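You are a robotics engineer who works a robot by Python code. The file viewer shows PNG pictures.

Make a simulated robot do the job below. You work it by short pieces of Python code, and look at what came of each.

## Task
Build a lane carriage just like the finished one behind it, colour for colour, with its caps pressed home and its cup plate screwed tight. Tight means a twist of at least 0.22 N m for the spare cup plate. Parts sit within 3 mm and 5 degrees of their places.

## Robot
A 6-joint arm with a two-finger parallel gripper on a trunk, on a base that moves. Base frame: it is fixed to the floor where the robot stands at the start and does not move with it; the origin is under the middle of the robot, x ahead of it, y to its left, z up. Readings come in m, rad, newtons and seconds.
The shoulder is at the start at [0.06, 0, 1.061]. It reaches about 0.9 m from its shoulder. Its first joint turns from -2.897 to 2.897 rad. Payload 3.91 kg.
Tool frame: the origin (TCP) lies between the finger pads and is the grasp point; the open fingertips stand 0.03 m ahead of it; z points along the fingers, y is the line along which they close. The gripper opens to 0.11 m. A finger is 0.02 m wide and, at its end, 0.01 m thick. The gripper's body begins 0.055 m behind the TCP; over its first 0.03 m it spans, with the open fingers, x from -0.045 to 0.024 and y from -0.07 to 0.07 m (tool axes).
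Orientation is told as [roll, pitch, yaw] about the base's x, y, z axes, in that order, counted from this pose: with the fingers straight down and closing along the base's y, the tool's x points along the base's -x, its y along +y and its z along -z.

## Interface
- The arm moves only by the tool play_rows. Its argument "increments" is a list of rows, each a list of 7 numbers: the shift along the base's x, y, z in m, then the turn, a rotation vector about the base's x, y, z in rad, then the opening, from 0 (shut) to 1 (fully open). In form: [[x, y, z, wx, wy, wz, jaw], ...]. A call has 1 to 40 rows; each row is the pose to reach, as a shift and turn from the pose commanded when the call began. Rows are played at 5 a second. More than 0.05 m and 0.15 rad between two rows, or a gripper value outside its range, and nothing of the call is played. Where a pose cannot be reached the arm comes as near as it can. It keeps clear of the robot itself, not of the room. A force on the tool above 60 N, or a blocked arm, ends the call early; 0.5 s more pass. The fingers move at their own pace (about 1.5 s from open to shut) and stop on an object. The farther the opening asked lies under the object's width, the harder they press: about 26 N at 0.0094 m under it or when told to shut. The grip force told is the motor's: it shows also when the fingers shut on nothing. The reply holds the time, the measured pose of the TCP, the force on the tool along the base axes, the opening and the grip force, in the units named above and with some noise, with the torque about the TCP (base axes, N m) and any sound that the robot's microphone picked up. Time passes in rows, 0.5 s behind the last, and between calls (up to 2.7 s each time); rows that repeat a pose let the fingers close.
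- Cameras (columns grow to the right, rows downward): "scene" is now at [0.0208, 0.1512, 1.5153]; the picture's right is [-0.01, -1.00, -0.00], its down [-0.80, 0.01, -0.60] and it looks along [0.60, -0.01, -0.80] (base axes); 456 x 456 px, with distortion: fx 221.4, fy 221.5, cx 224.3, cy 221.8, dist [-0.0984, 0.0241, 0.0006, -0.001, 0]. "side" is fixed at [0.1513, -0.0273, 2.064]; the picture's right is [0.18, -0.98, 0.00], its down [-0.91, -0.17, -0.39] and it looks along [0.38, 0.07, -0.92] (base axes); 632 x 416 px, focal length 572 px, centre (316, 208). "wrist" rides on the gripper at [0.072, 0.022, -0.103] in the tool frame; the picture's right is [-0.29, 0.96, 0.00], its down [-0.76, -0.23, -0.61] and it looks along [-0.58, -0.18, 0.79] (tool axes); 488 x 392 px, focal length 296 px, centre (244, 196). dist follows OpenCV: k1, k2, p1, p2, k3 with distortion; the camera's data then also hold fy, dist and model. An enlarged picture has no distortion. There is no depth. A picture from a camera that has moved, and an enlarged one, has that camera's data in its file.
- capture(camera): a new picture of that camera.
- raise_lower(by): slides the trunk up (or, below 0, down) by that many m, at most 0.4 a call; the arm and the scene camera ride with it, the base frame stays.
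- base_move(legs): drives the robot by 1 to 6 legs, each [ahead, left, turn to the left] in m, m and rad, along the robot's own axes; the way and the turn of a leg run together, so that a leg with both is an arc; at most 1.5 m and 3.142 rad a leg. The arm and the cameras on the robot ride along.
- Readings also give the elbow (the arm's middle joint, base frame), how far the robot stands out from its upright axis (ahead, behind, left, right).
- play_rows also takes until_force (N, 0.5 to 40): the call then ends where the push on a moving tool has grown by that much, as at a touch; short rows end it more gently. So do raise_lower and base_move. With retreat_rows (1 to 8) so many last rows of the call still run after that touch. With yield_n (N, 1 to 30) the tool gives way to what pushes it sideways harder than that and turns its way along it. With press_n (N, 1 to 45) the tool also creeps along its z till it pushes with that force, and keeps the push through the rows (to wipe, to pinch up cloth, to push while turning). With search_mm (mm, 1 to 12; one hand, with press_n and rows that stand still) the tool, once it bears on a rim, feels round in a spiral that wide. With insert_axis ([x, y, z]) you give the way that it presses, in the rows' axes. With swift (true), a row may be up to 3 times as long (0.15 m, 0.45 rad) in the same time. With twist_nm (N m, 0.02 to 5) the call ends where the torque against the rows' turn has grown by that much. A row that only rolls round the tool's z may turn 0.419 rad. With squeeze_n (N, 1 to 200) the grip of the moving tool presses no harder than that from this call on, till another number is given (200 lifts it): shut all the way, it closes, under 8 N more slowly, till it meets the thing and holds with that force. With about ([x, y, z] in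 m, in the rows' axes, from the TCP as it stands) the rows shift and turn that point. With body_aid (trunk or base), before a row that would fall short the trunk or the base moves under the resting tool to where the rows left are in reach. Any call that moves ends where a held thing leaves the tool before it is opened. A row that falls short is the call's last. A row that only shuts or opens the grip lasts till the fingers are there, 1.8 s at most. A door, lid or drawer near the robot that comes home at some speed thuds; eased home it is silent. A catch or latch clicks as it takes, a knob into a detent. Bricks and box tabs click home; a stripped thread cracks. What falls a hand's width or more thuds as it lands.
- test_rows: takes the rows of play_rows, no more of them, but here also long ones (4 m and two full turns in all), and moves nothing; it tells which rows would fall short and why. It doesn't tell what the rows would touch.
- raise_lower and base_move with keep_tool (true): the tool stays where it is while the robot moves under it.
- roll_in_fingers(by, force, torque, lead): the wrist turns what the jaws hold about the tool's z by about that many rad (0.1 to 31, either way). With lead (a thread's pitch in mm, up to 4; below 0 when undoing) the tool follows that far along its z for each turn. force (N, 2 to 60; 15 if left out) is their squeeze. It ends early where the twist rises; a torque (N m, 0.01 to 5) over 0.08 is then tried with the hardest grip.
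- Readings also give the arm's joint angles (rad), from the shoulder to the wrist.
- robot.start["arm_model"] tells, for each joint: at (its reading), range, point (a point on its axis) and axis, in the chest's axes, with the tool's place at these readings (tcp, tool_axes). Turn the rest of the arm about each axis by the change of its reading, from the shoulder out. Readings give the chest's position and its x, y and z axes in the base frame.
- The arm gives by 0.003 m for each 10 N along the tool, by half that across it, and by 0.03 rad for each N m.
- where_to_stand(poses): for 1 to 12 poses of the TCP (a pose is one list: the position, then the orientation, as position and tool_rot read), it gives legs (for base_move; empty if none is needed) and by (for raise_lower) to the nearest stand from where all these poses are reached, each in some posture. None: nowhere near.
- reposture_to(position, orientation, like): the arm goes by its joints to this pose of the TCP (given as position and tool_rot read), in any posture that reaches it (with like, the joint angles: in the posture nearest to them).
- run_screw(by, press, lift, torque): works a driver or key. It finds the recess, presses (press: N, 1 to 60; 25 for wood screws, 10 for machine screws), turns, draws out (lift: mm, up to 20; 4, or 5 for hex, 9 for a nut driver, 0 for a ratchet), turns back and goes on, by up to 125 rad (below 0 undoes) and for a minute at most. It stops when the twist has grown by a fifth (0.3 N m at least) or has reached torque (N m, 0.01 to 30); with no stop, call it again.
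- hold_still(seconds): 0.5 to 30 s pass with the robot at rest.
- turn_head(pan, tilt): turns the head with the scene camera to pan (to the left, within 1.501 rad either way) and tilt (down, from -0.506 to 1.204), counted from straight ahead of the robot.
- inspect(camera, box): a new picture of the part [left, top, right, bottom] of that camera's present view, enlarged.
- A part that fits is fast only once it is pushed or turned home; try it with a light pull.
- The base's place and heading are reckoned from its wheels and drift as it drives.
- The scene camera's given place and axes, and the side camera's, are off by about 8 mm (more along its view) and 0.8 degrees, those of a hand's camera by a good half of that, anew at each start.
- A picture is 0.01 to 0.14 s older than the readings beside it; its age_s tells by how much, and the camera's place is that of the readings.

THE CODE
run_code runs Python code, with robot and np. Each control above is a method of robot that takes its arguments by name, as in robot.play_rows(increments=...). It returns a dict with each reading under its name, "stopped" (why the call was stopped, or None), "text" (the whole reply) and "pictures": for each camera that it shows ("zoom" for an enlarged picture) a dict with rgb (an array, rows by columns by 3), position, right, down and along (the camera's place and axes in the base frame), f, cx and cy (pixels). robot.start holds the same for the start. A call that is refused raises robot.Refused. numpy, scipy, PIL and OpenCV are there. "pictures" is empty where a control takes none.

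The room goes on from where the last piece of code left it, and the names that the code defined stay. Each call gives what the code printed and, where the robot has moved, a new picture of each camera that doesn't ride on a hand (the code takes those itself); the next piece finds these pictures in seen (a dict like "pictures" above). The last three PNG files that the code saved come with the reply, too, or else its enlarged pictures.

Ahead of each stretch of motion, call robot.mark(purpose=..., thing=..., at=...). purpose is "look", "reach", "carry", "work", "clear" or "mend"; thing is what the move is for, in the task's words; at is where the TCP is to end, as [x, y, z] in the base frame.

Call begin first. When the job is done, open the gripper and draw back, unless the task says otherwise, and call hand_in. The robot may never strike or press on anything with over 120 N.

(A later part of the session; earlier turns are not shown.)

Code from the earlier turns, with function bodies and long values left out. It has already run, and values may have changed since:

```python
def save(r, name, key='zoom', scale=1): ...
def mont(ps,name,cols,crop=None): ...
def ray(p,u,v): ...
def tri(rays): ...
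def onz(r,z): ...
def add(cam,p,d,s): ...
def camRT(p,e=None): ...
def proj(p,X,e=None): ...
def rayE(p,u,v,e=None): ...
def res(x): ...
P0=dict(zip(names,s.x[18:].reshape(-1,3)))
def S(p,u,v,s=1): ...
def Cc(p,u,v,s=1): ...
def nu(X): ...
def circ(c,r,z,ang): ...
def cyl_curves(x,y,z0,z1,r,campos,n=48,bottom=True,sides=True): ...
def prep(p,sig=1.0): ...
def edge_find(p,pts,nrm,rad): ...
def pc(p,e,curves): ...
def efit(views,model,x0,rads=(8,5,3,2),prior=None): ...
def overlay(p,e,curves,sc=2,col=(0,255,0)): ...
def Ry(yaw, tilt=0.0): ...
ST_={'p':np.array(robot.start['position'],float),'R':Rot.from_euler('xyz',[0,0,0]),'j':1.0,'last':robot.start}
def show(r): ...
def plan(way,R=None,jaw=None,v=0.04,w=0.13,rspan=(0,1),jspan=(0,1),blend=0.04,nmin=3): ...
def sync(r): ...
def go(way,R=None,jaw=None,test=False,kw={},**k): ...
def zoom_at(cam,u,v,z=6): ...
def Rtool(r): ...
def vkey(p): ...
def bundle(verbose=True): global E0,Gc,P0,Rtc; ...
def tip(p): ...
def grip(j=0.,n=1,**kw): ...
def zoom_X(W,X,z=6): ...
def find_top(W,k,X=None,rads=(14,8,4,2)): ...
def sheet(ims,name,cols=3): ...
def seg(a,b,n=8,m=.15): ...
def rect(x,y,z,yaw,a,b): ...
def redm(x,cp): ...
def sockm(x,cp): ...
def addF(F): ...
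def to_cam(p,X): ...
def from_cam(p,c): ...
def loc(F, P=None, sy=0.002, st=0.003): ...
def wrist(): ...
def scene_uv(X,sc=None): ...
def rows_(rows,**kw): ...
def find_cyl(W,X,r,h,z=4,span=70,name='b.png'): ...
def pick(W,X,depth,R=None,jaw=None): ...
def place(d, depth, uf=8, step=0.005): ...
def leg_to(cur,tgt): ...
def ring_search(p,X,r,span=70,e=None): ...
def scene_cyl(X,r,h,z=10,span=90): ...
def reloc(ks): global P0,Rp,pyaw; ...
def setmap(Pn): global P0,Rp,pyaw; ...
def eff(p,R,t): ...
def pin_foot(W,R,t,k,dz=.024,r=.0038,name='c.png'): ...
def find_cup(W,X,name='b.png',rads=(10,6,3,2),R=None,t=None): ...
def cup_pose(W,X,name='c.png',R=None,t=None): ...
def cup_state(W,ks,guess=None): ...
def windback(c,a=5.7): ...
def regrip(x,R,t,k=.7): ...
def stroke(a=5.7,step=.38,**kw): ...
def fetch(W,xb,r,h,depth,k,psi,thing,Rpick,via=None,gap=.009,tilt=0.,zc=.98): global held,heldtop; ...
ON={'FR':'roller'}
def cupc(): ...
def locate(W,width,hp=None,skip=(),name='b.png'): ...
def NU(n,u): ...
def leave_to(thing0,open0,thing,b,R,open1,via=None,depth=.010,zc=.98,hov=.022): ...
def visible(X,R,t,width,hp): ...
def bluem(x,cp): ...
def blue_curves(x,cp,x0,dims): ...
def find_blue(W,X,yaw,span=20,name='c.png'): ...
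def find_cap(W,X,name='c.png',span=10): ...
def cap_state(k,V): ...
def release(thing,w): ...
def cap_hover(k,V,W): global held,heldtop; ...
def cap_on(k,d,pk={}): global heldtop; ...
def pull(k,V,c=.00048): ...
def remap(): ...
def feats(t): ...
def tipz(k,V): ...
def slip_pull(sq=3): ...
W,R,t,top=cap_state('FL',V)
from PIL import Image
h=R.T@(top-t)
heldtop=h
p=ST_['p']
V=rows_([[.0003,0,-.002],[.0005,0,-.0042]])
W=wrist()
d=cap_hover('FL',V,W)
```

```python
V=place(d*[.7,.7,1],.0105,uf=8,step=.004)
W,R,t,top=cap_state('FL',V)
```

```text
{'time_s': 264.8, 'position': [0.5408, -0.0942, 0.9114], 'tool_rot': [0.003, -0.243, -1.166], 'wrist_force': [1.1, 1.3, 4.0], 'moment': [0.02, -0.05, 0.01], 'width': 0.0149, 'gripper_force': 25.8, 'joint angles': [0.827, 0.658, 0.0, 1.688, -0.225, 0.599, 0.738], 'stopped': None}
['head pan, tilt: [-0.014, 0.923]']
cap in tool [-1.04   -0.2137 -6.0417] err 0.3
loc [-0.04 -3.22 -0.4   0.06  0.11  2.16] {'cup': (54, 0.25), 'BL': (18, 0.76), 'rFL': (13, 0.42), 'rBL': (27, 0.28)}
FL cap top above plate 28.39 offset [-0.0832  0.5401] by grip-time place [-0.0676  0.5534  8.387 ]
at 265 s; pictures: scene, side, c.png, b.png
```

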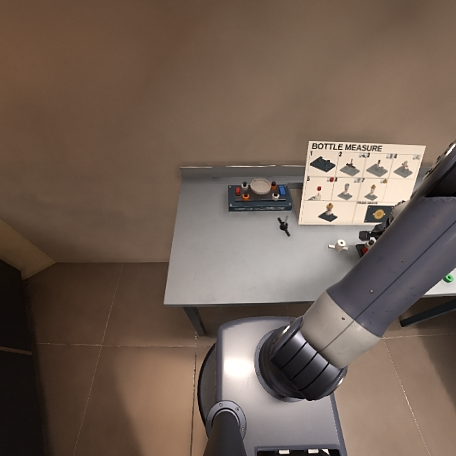

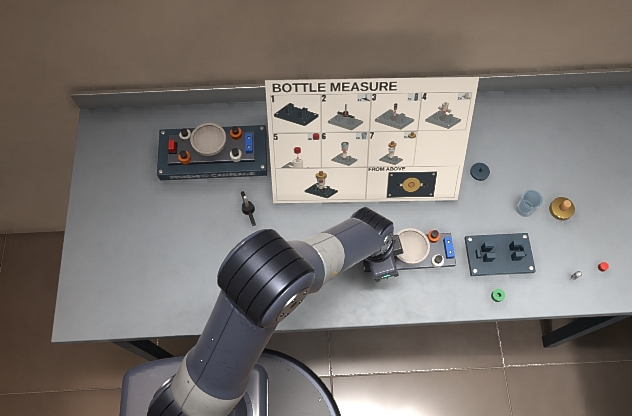

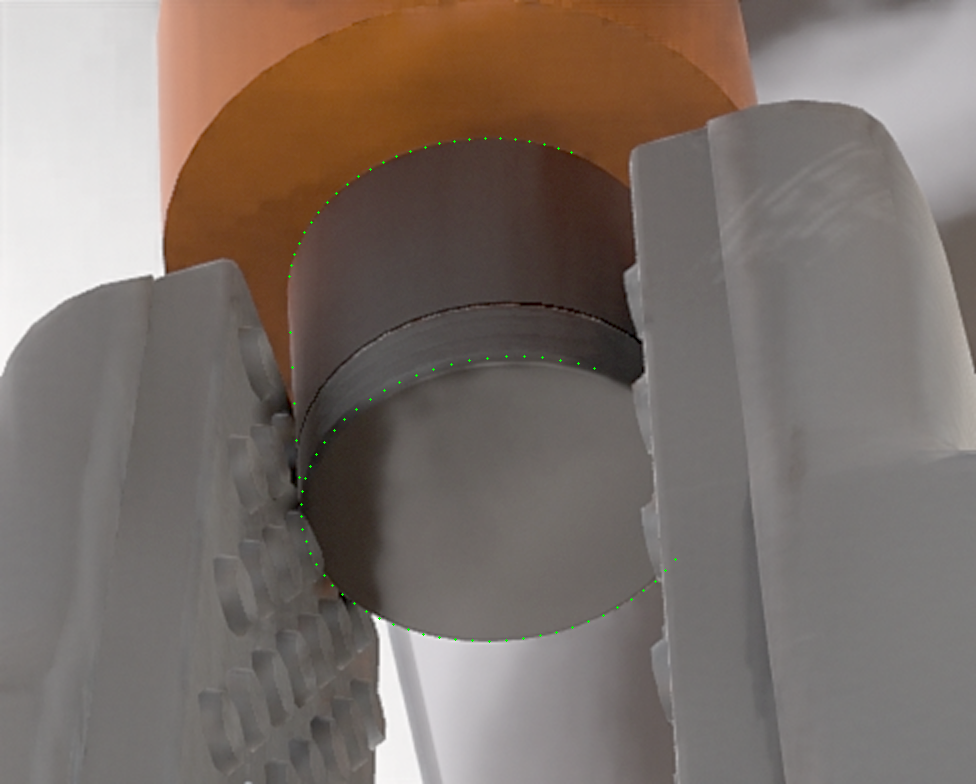

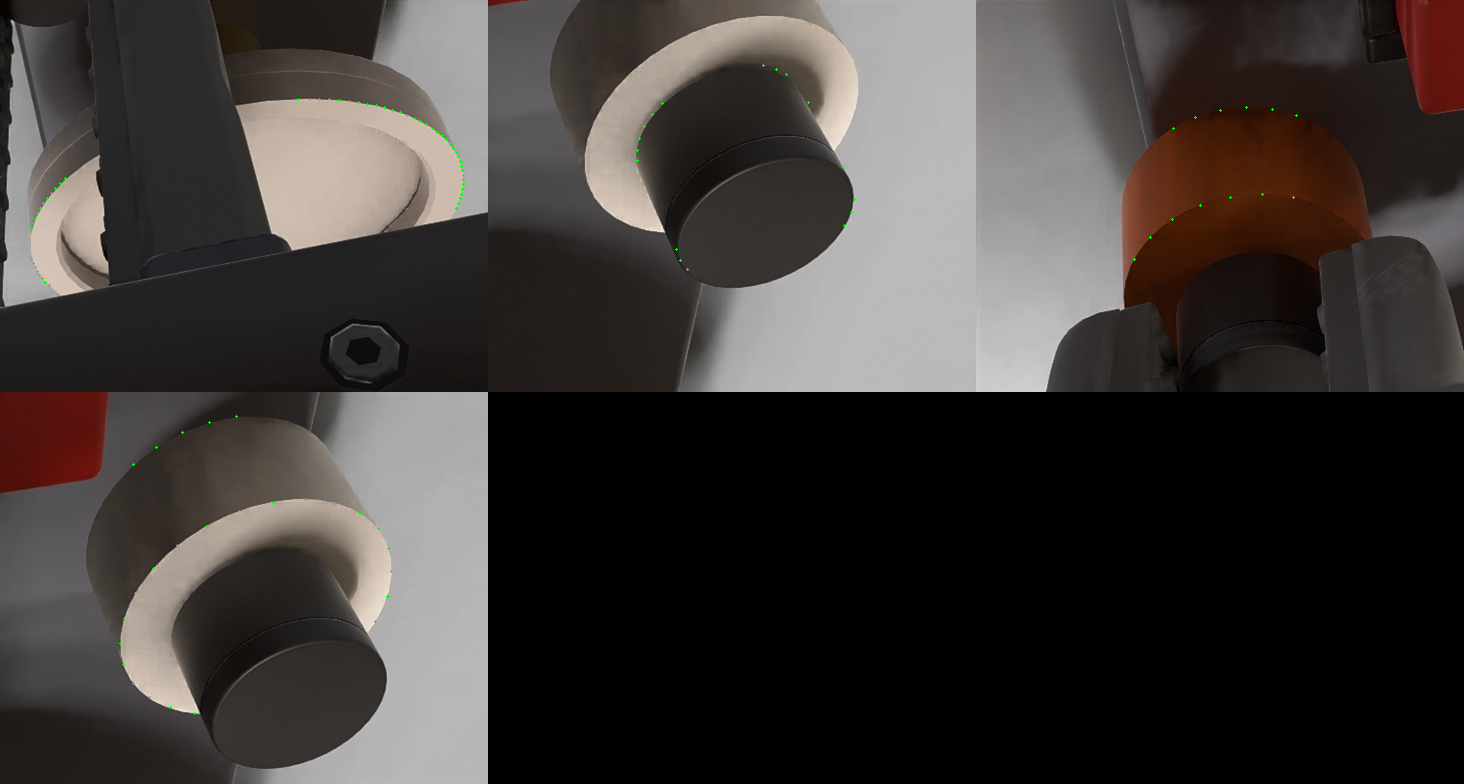

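```python
p=ST_['p'];robot.mark(purpose='work',thing='black cap',at=[p[0],p[1],.910])
V=rows_([[0,0,-z] for z in (.002,.004,.006,.0075,.0087,.0087,.0087)],until_force=24)
print(V.get('mean force'))
W,R,t,top=cap_state('FL',V)
```

```text
{'time_s': 266.4, 'position': [0.5414, -0.0945, 0.9085], 'tool_rot': [0.007, -0.249, -1.167], 'wrist_force': [-1.1, 1.7, 17.3], 'moment': [-0.07, 0.03, -0.01], 'width': 0.015, 'gripper_force': 25.6, 'joint angles': [0.827, 0.667, 0.0, 1.691, -0.234, 0.579, 0.749], 'stopped': None}
['chest axes: [[0.9746, 0.2238, 0.0002], [-0.2238, 0.9746, -0.0004], [-0.0002, 0.0003, 1.0]]', 'head pan, tilt: [-0.014, 0.923]', 'heard: snap']
[-0.86, 1.57, 17.38]
cap in tool [-1.3694 -0.1854 -8.9687] err 0.25
loc [ 0.01 -2.38 -1.26  0.08  0.11  1.99] {'cup': (45, 0.27), 'BL': (16, 1.11), 'rFL': (11, 0.24), 'rBL': (27, 0.07)}
FL cap top above plate 27.4 offset [-0.2279  0.1006] by grip-time place [-0.3098  0.5631 12.2963]
at 266 s; pictures: scene, side, c.png, b.png
```

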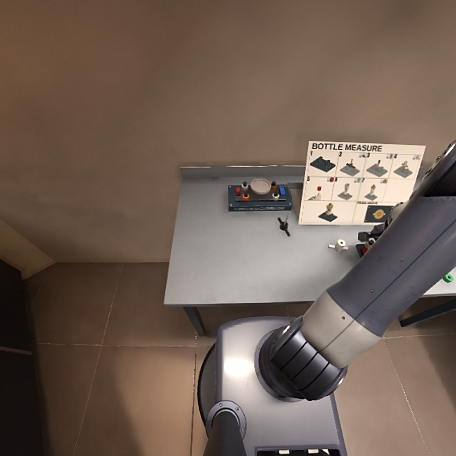

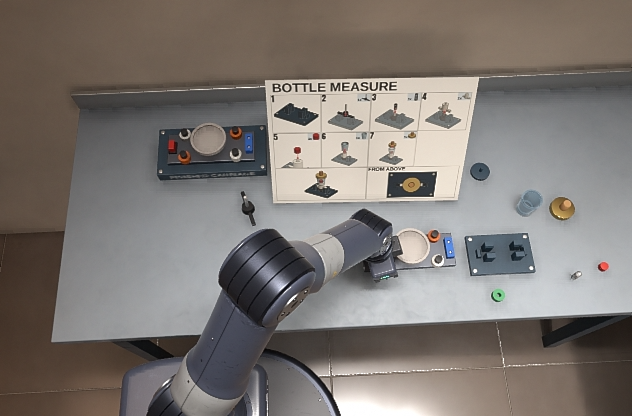

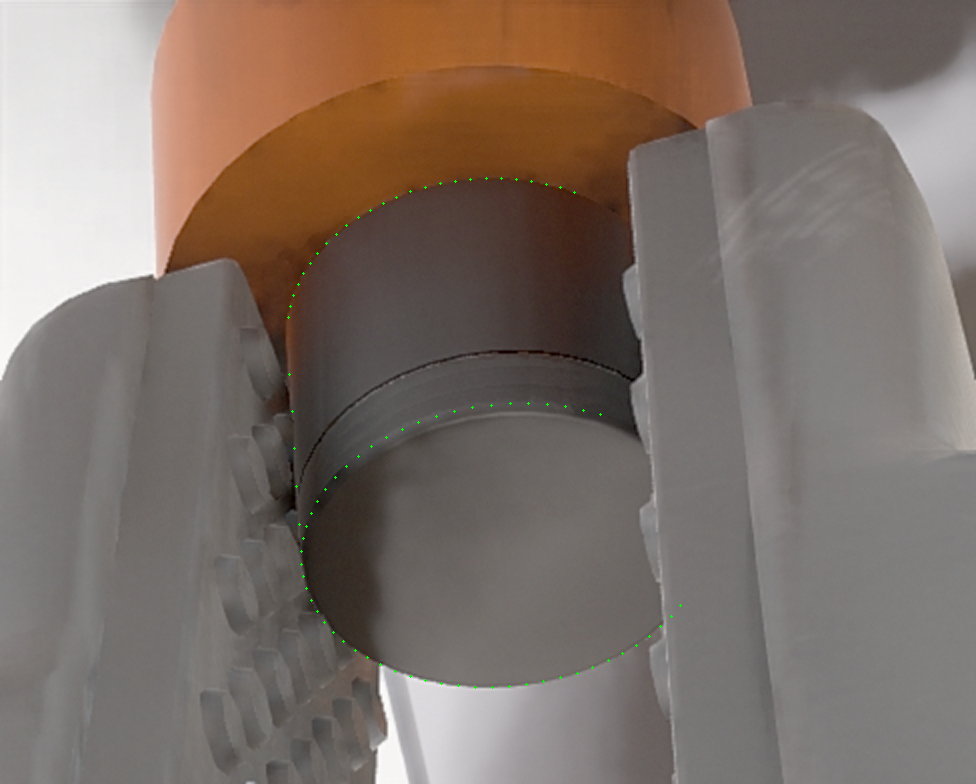

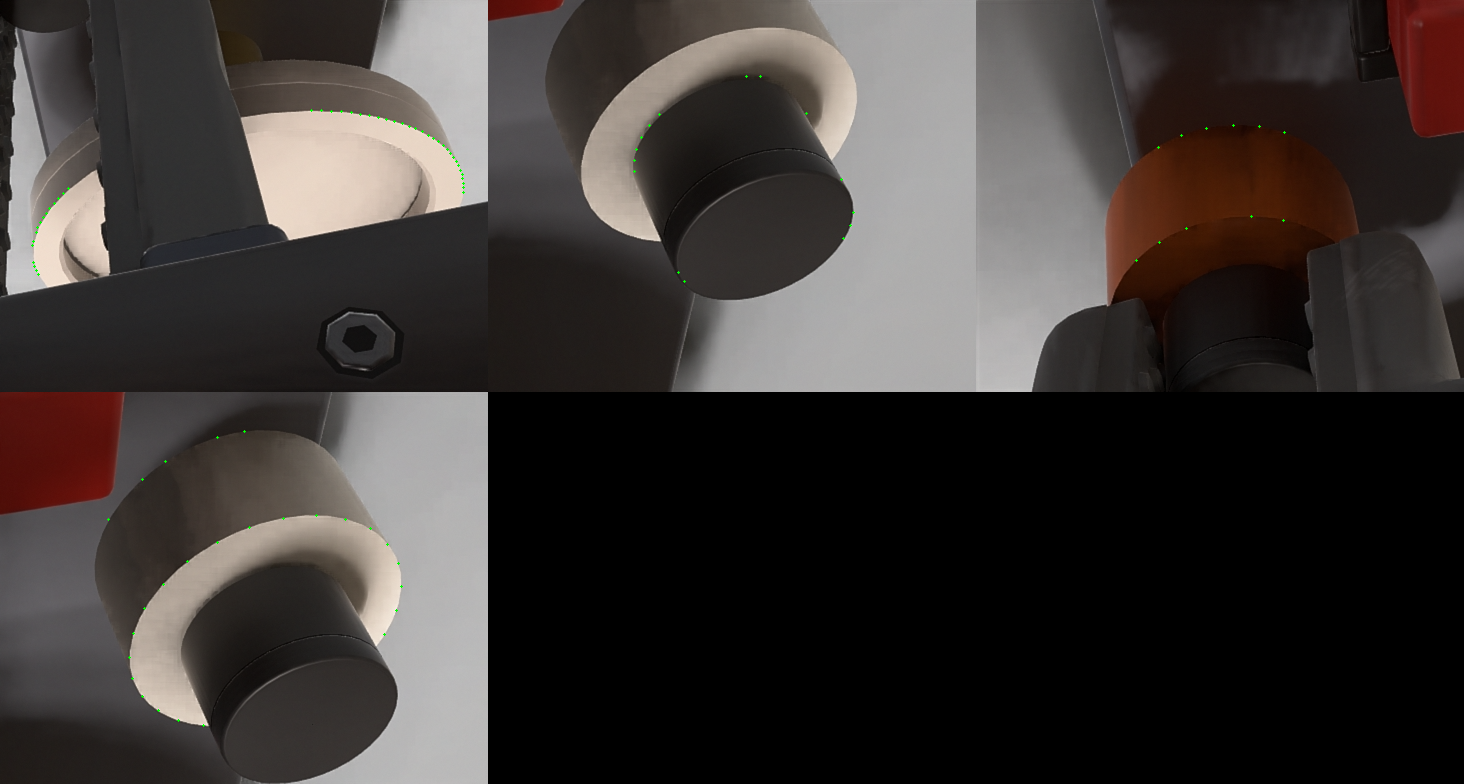

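```python
z=17.4*.00042; V=rows_([[0,0,z*.4],[0,0,z*.8],[0,0,z],[0,0,z]]);print(V.get('mean force'))
```

```text
{'time_s': 267.3, 'position': [0.5415, -0.0945, 0.9085], 'tool_rot': [0.004, -0.245, -1.166], 'wrist_force': [0.8, -0.5, -1.8], 'moment': [-0.12, -0.01, 0.02], 'width': 0.015, 'gripper_force': 25.5, 'joint angles': [0.826, 0.665, 0.0, 1.691, -0.234, 0.586, 0.747], 'stopped': None}
['head pan, tilt: [-0.014, 0.923]']
None
at 267 s; pictures: scene, side
```

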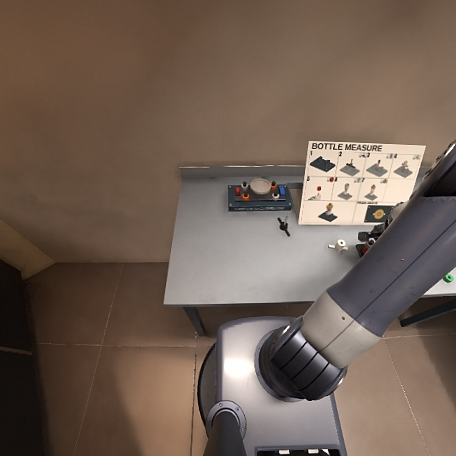

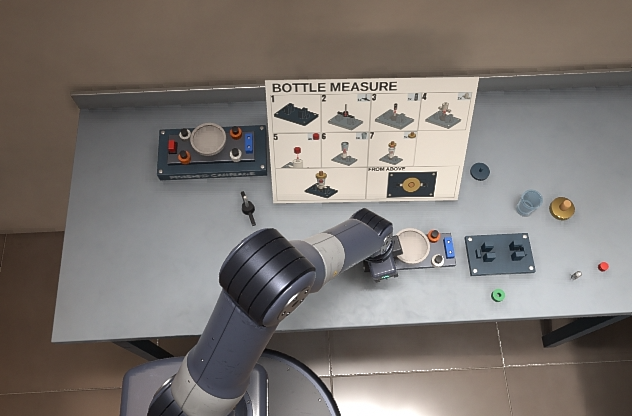

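```python
heldtop=R.T@(top-t); held=R.T@(top-[0,0,.0128]-t)
V=robot.hold_still(seconds=.6);print(V['text'])
W,R,t,top=cap_state('FL',V)
```

```text
time_s: 267.9
position: [0.5415, -0.0945, 0.9085]
tool_rot: [0.002, -0.244, -1.166]
wrist_force: [2.0, -1.4, -2.0]
mean force: [1.97, -1.81, -1.59]
moment: [-0.08, 0.06, 0.03]
width: 0.015
gripper_force: 26.1
joint angles: [0.826, 0.665, 0.0, 1.689, -0.234, 0.59, 0.747]
elbow: [0.3423, 0.074, 1.3662]
trunk travel left (down, up): [-0.501, 0.089]
robot x, y, heading: [0.1165, 0.1764, 0.221]
stands out: [0.41, 0.296, 0.296, 0.388]
chest position: [0.1184, 0.1745, 1.0595]
chest axes: [[0.9746, 0.2239, -0.0006], [-0.2239, 0.9746, 0.0006], [0.0008, -0.0004, 1.0]]
head pan, tilt: [-0.014, 0.923]
cap in tool [-1.3934 -0.1758 -9.0621] err 0.25
loc [-0.12 -1.64  0.11  0.02  0.04  1.39] {'cup': (45, 0.27), 'BL': (17, 0.94), 'rFL': (12, 0.39), 'rBL': (28, 0.24)}
FL cap top above plate 27.4 offset [-0.146   0.0813] by grip-time place [-0.0743  0.0326  9.4785]
at 268 s; pictures: scene, side, c.png, b.png
```

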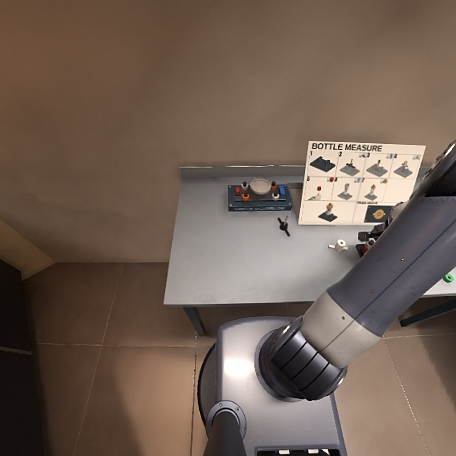

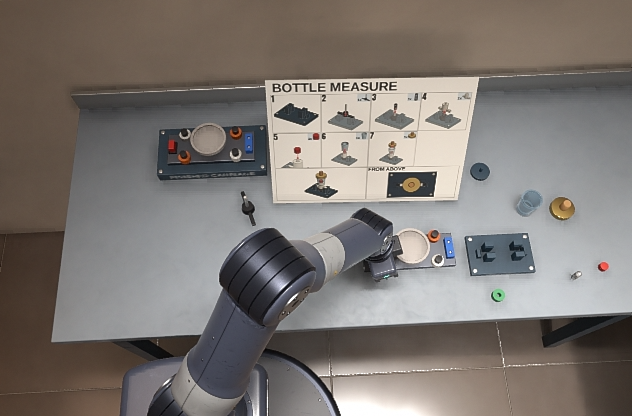

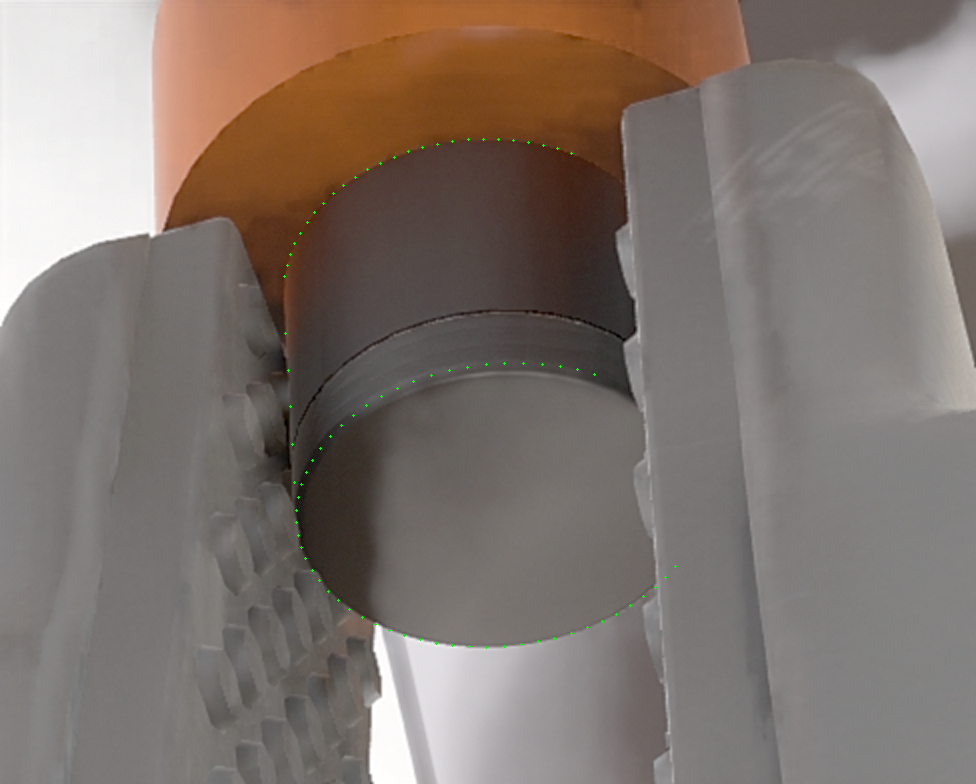

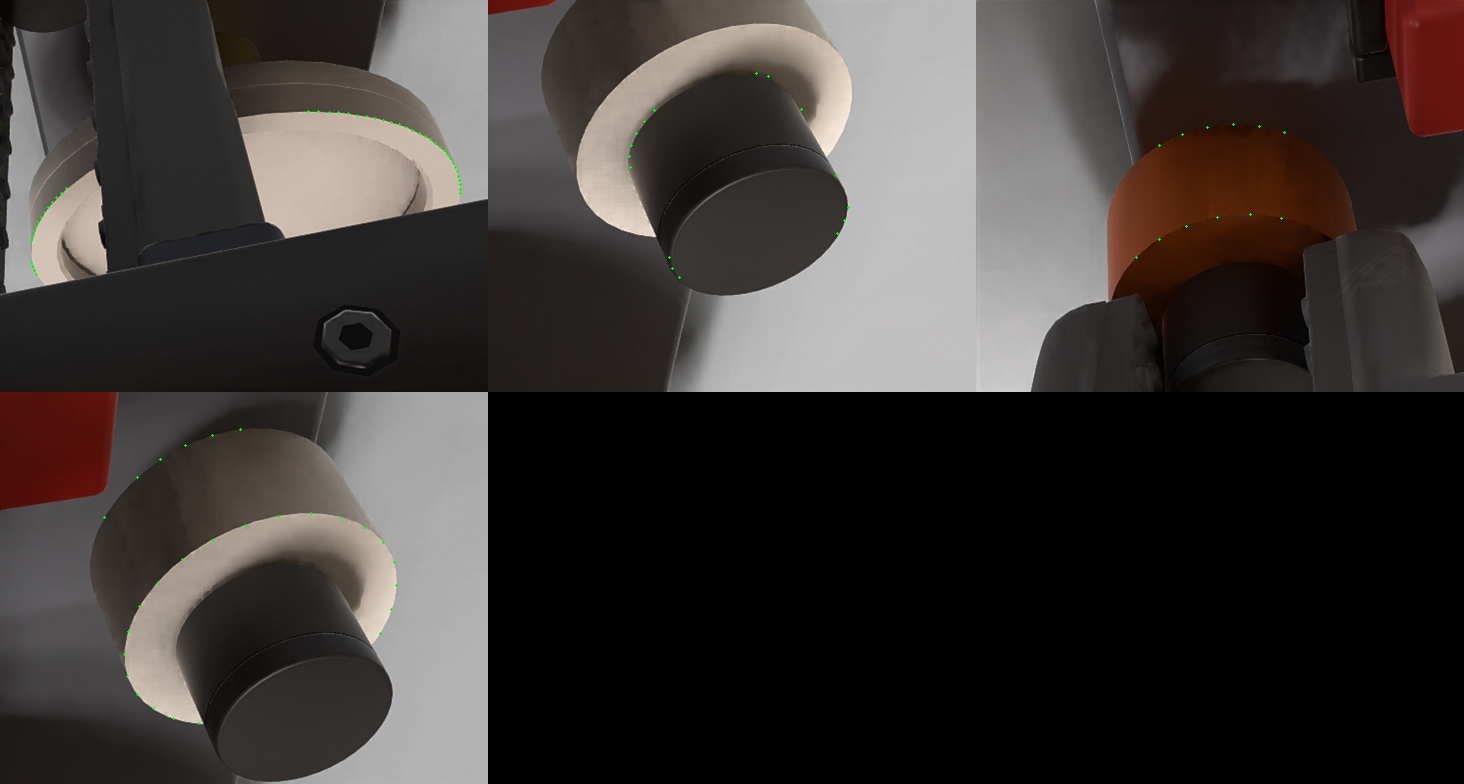

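```python
ON['FL']='cap';sync(V)
p=ST_['p'];e=NU(.47,-.02);print(e)
robot.mark(purpose='clear',thing='lane carriage',at=[float(e[0]),float(e[1]),1.03])
r=grip(.026/.11);sync(r);print(r.get('heard'))
V=rows_([[0,0,z,0,0,0,.026/.11] for z in (.008,.022,.042,.06)]);print(V.get('heard'))
W=save(robot.capture(camera='wrist'),'a.png','wrist',2)
```

```text
[0.4662 0.0946 0.    ]
{'time_s': 268.5, 'position': [0.54, -0.0934, 0.9088], 'tool_rot': [0.001, -0.243, -1.166], 'wrist_force': [-0.1, 0.1, 0.0], 'moment': [0.02, 0.0, -0.03], 'width': 0.0256, 'gripper_force': 0.0, 'joint angles': [0.826, 0.663, 0.0, 1.691, -0.234, 0.592, 0.747], 'stopped': None}
None
{'time_s': 269.9, 'position': [0.5394, -0.0934, 0.968], 'tool_rot': [0.002, -0.245, -1.166], 'wrist_force': [-0.1, -0.7, -0.1], 'moment': [-0.01, -0.01, -0.01], 'width': 0.0256, 'gripper_force': 0.0, 'joint angles': [0.827, 0.543, 0.0, 1.655, -0.19, 0.745, 0.691], 'stopped': None}
['head pan, tilt: [-0.014, 0.923]']
None
a.png (976, 784) {'position': array([0.5233, 0.0002, 1.0496]), 'right': array([0.9902, 0.1199, 0.071 ]), 'down': array([ 0.0215, -0.6345,  0.7726]), 'along': array([ 0.1377, -0.7636, -0.6309]), 'f': 296.3, 'cx': 244.0, 'cy': 196.0, 'age_s': 0.096}
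at 270 s; pictures: scene, side, a.png
```

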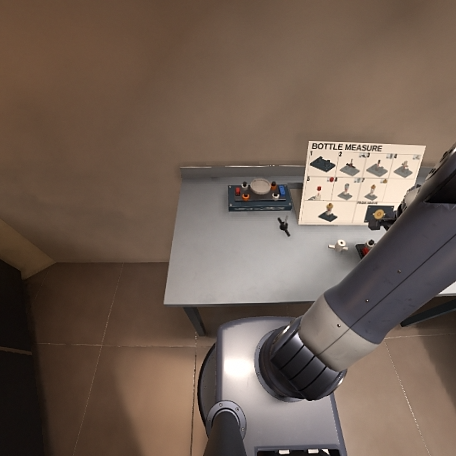

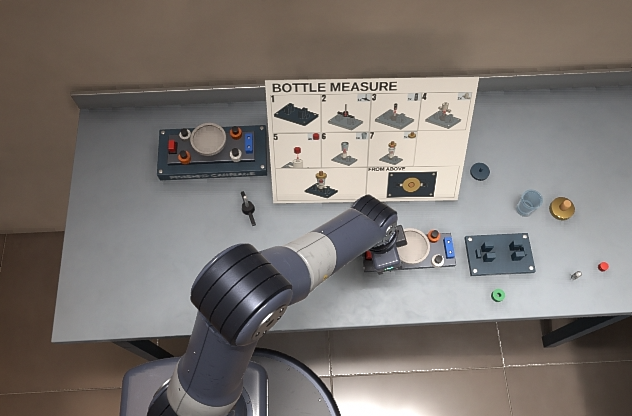

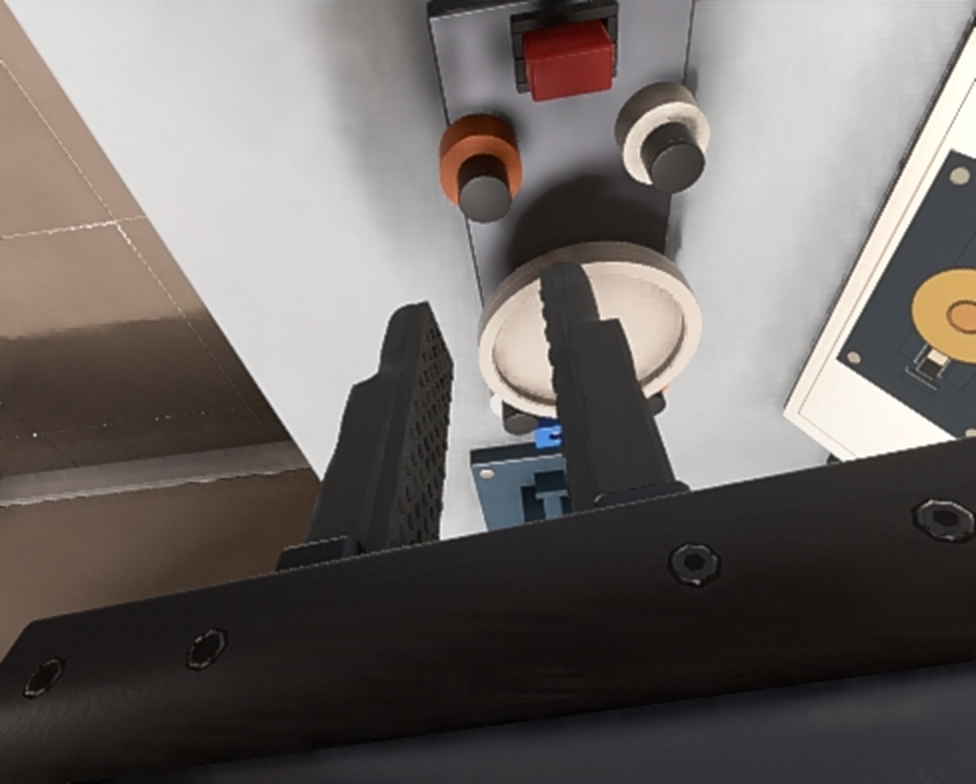

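```python
p=ST_['p']
way=[[p[0]-.005,p[1]+.01,1.01],[.46,.10,1.04]]
T=go(way,None,.7,test=True,blend=.04,jspan=(.2,1.),v=.045)
```

```text
8 every row is in reach
at 270 s; pictures: scene, side
```

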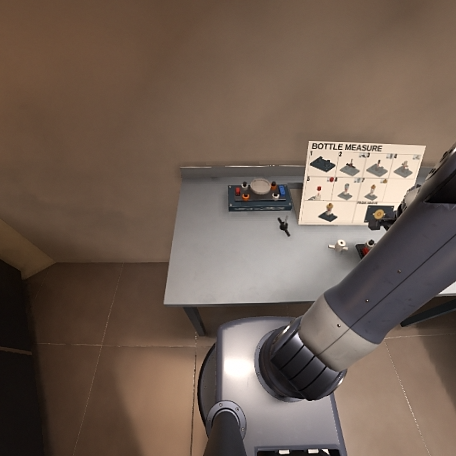

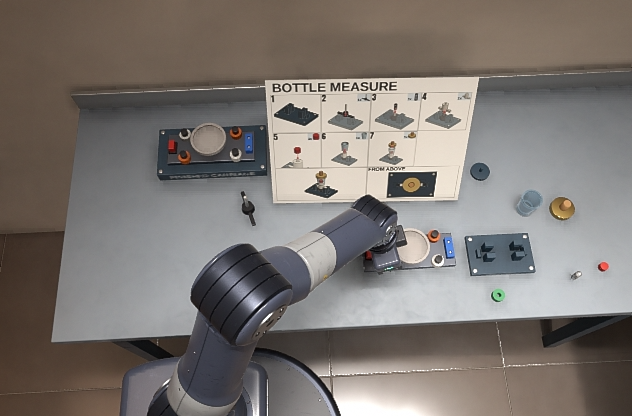

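```python
robot.mark(purpose='clear',thing='lane carriage',at=[.46,.10,1.04])
V=go(way,None,1.,blend=.04,jspan=(.1,1.),v=.045);print(V.get('heard'))
a=robot.inspect(camera='side',box=[357,212,463,282])['pictures']['zoom']['rgb']
b=robot.inspect(camera='side',box=[157,108,263,178])['pictures']['zoom']['rgb']
Image.fromarray(np.vstack([b,a])).resize((1264,1664),Image.LANCZOS).save('a.png')
Image.fromarray(remap()).save('b.png')
W=save(robot.capture(camera='wrist'),'c.png','wrist',2)
```

```text
{'time_s': 272.5, 'position': [0.4612, 0.0997, 1.0385], 'tool_rot': [0.005, -0.242, -1.167], 'wrist_force': [0.6, 0.6, 1.1], 'moment': [0.0, -0.01, -0.02], 'width': 0.1097, 'gripper_force': 0.1, 'joint angles': [0.391, 0.049, 0.0, 2.023, -0.246, 0.948, 1.133], 'stopped': None}
None
carriage moved [-0.0614  0.4365 -2.5539] 0.24707795483728445
c.png (976, 784) {'position': array([0.4434, 0.1946, 1.1211]), 'right': array([0.9901, 0.1181, 0.0753]), 'down': array([ 0.0173, -0.6365,  0.7711]), 'along': array([ 0.1391, -0.7622, -0.6323]), 'f': 296.3, 'cx': 244.0, 'cy': 196.0, 'age_s': 0.1}
at 273 s; pictures: scene, side, a.png, b.png, c.png
```

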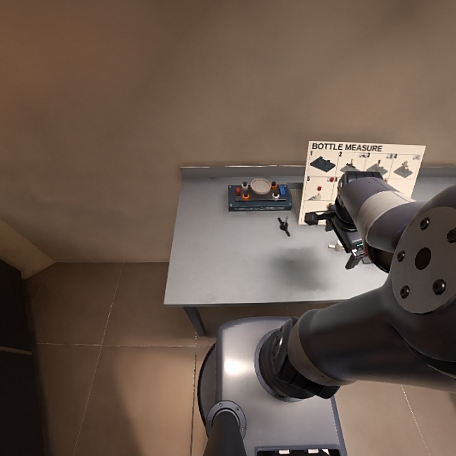

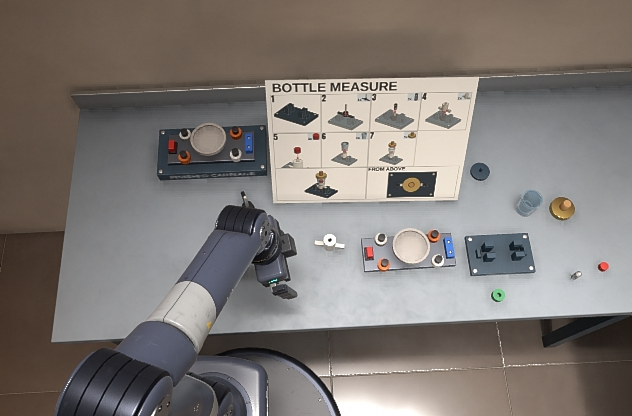

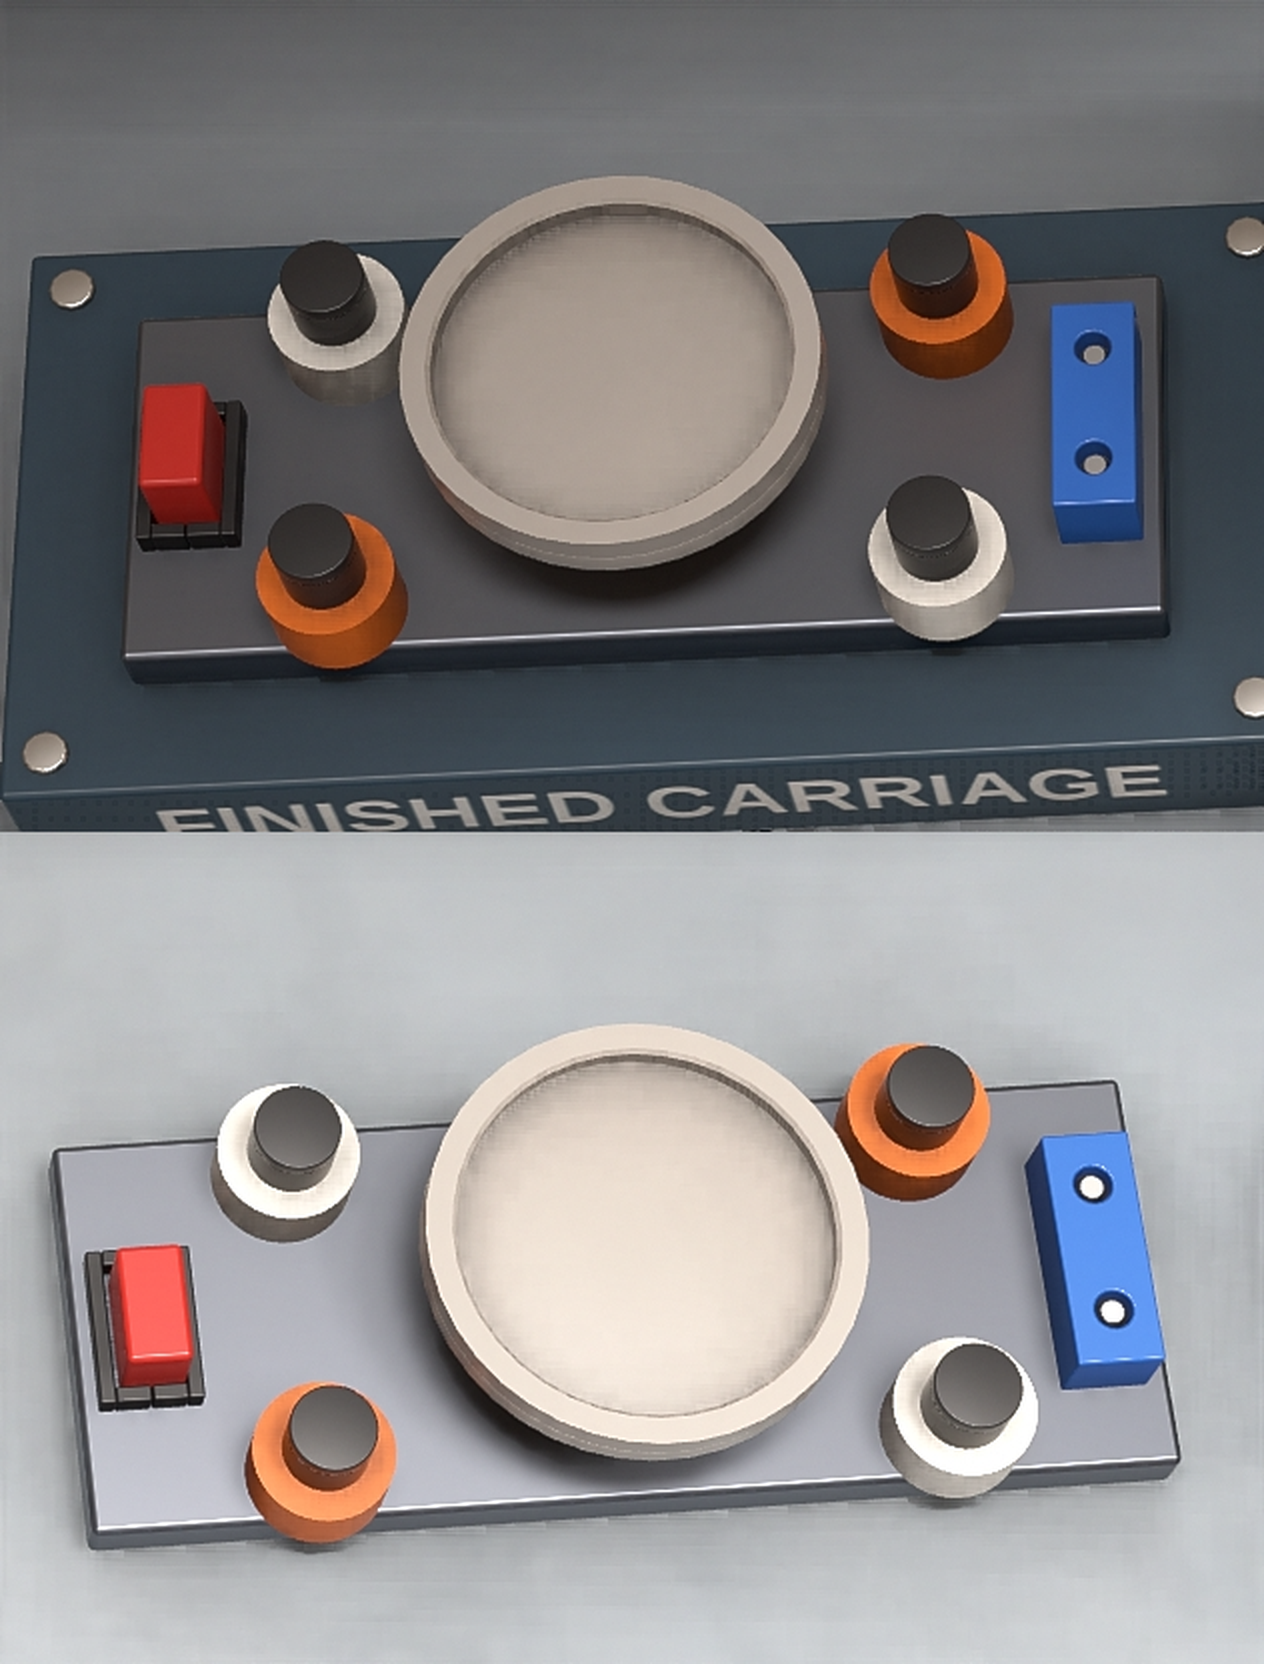

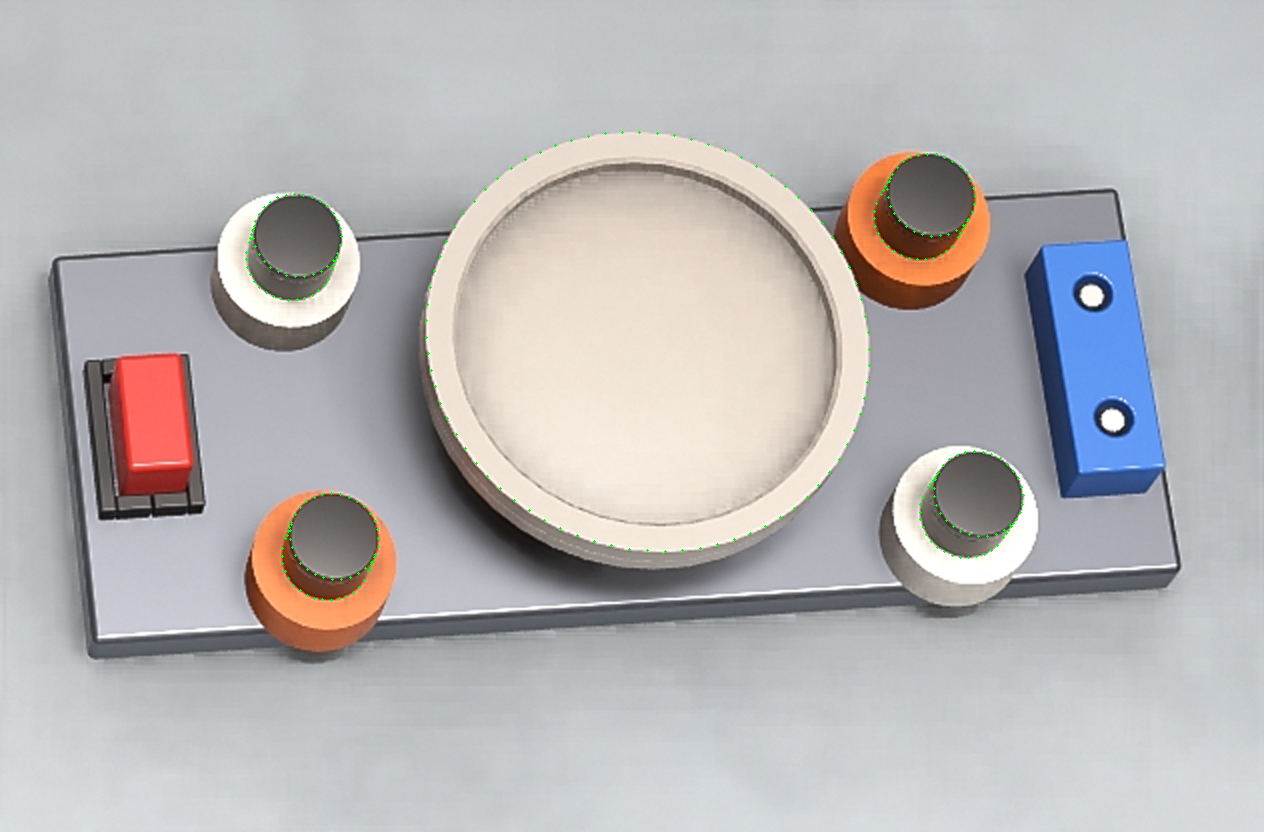

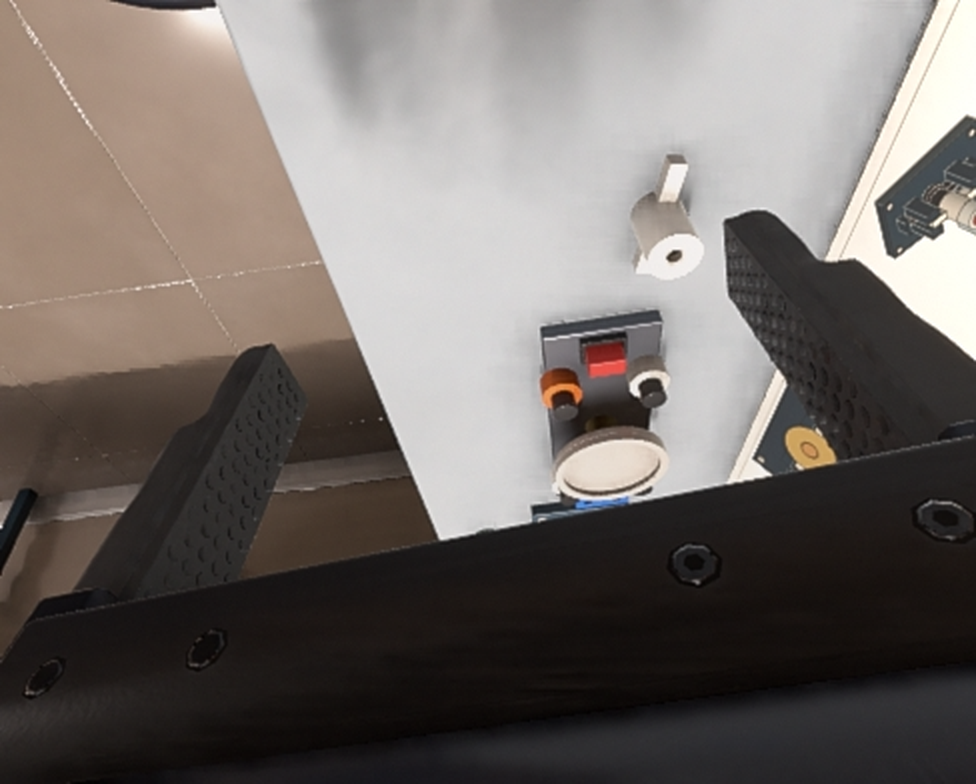

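Request:
hand_in()

```text
Handed in.
```

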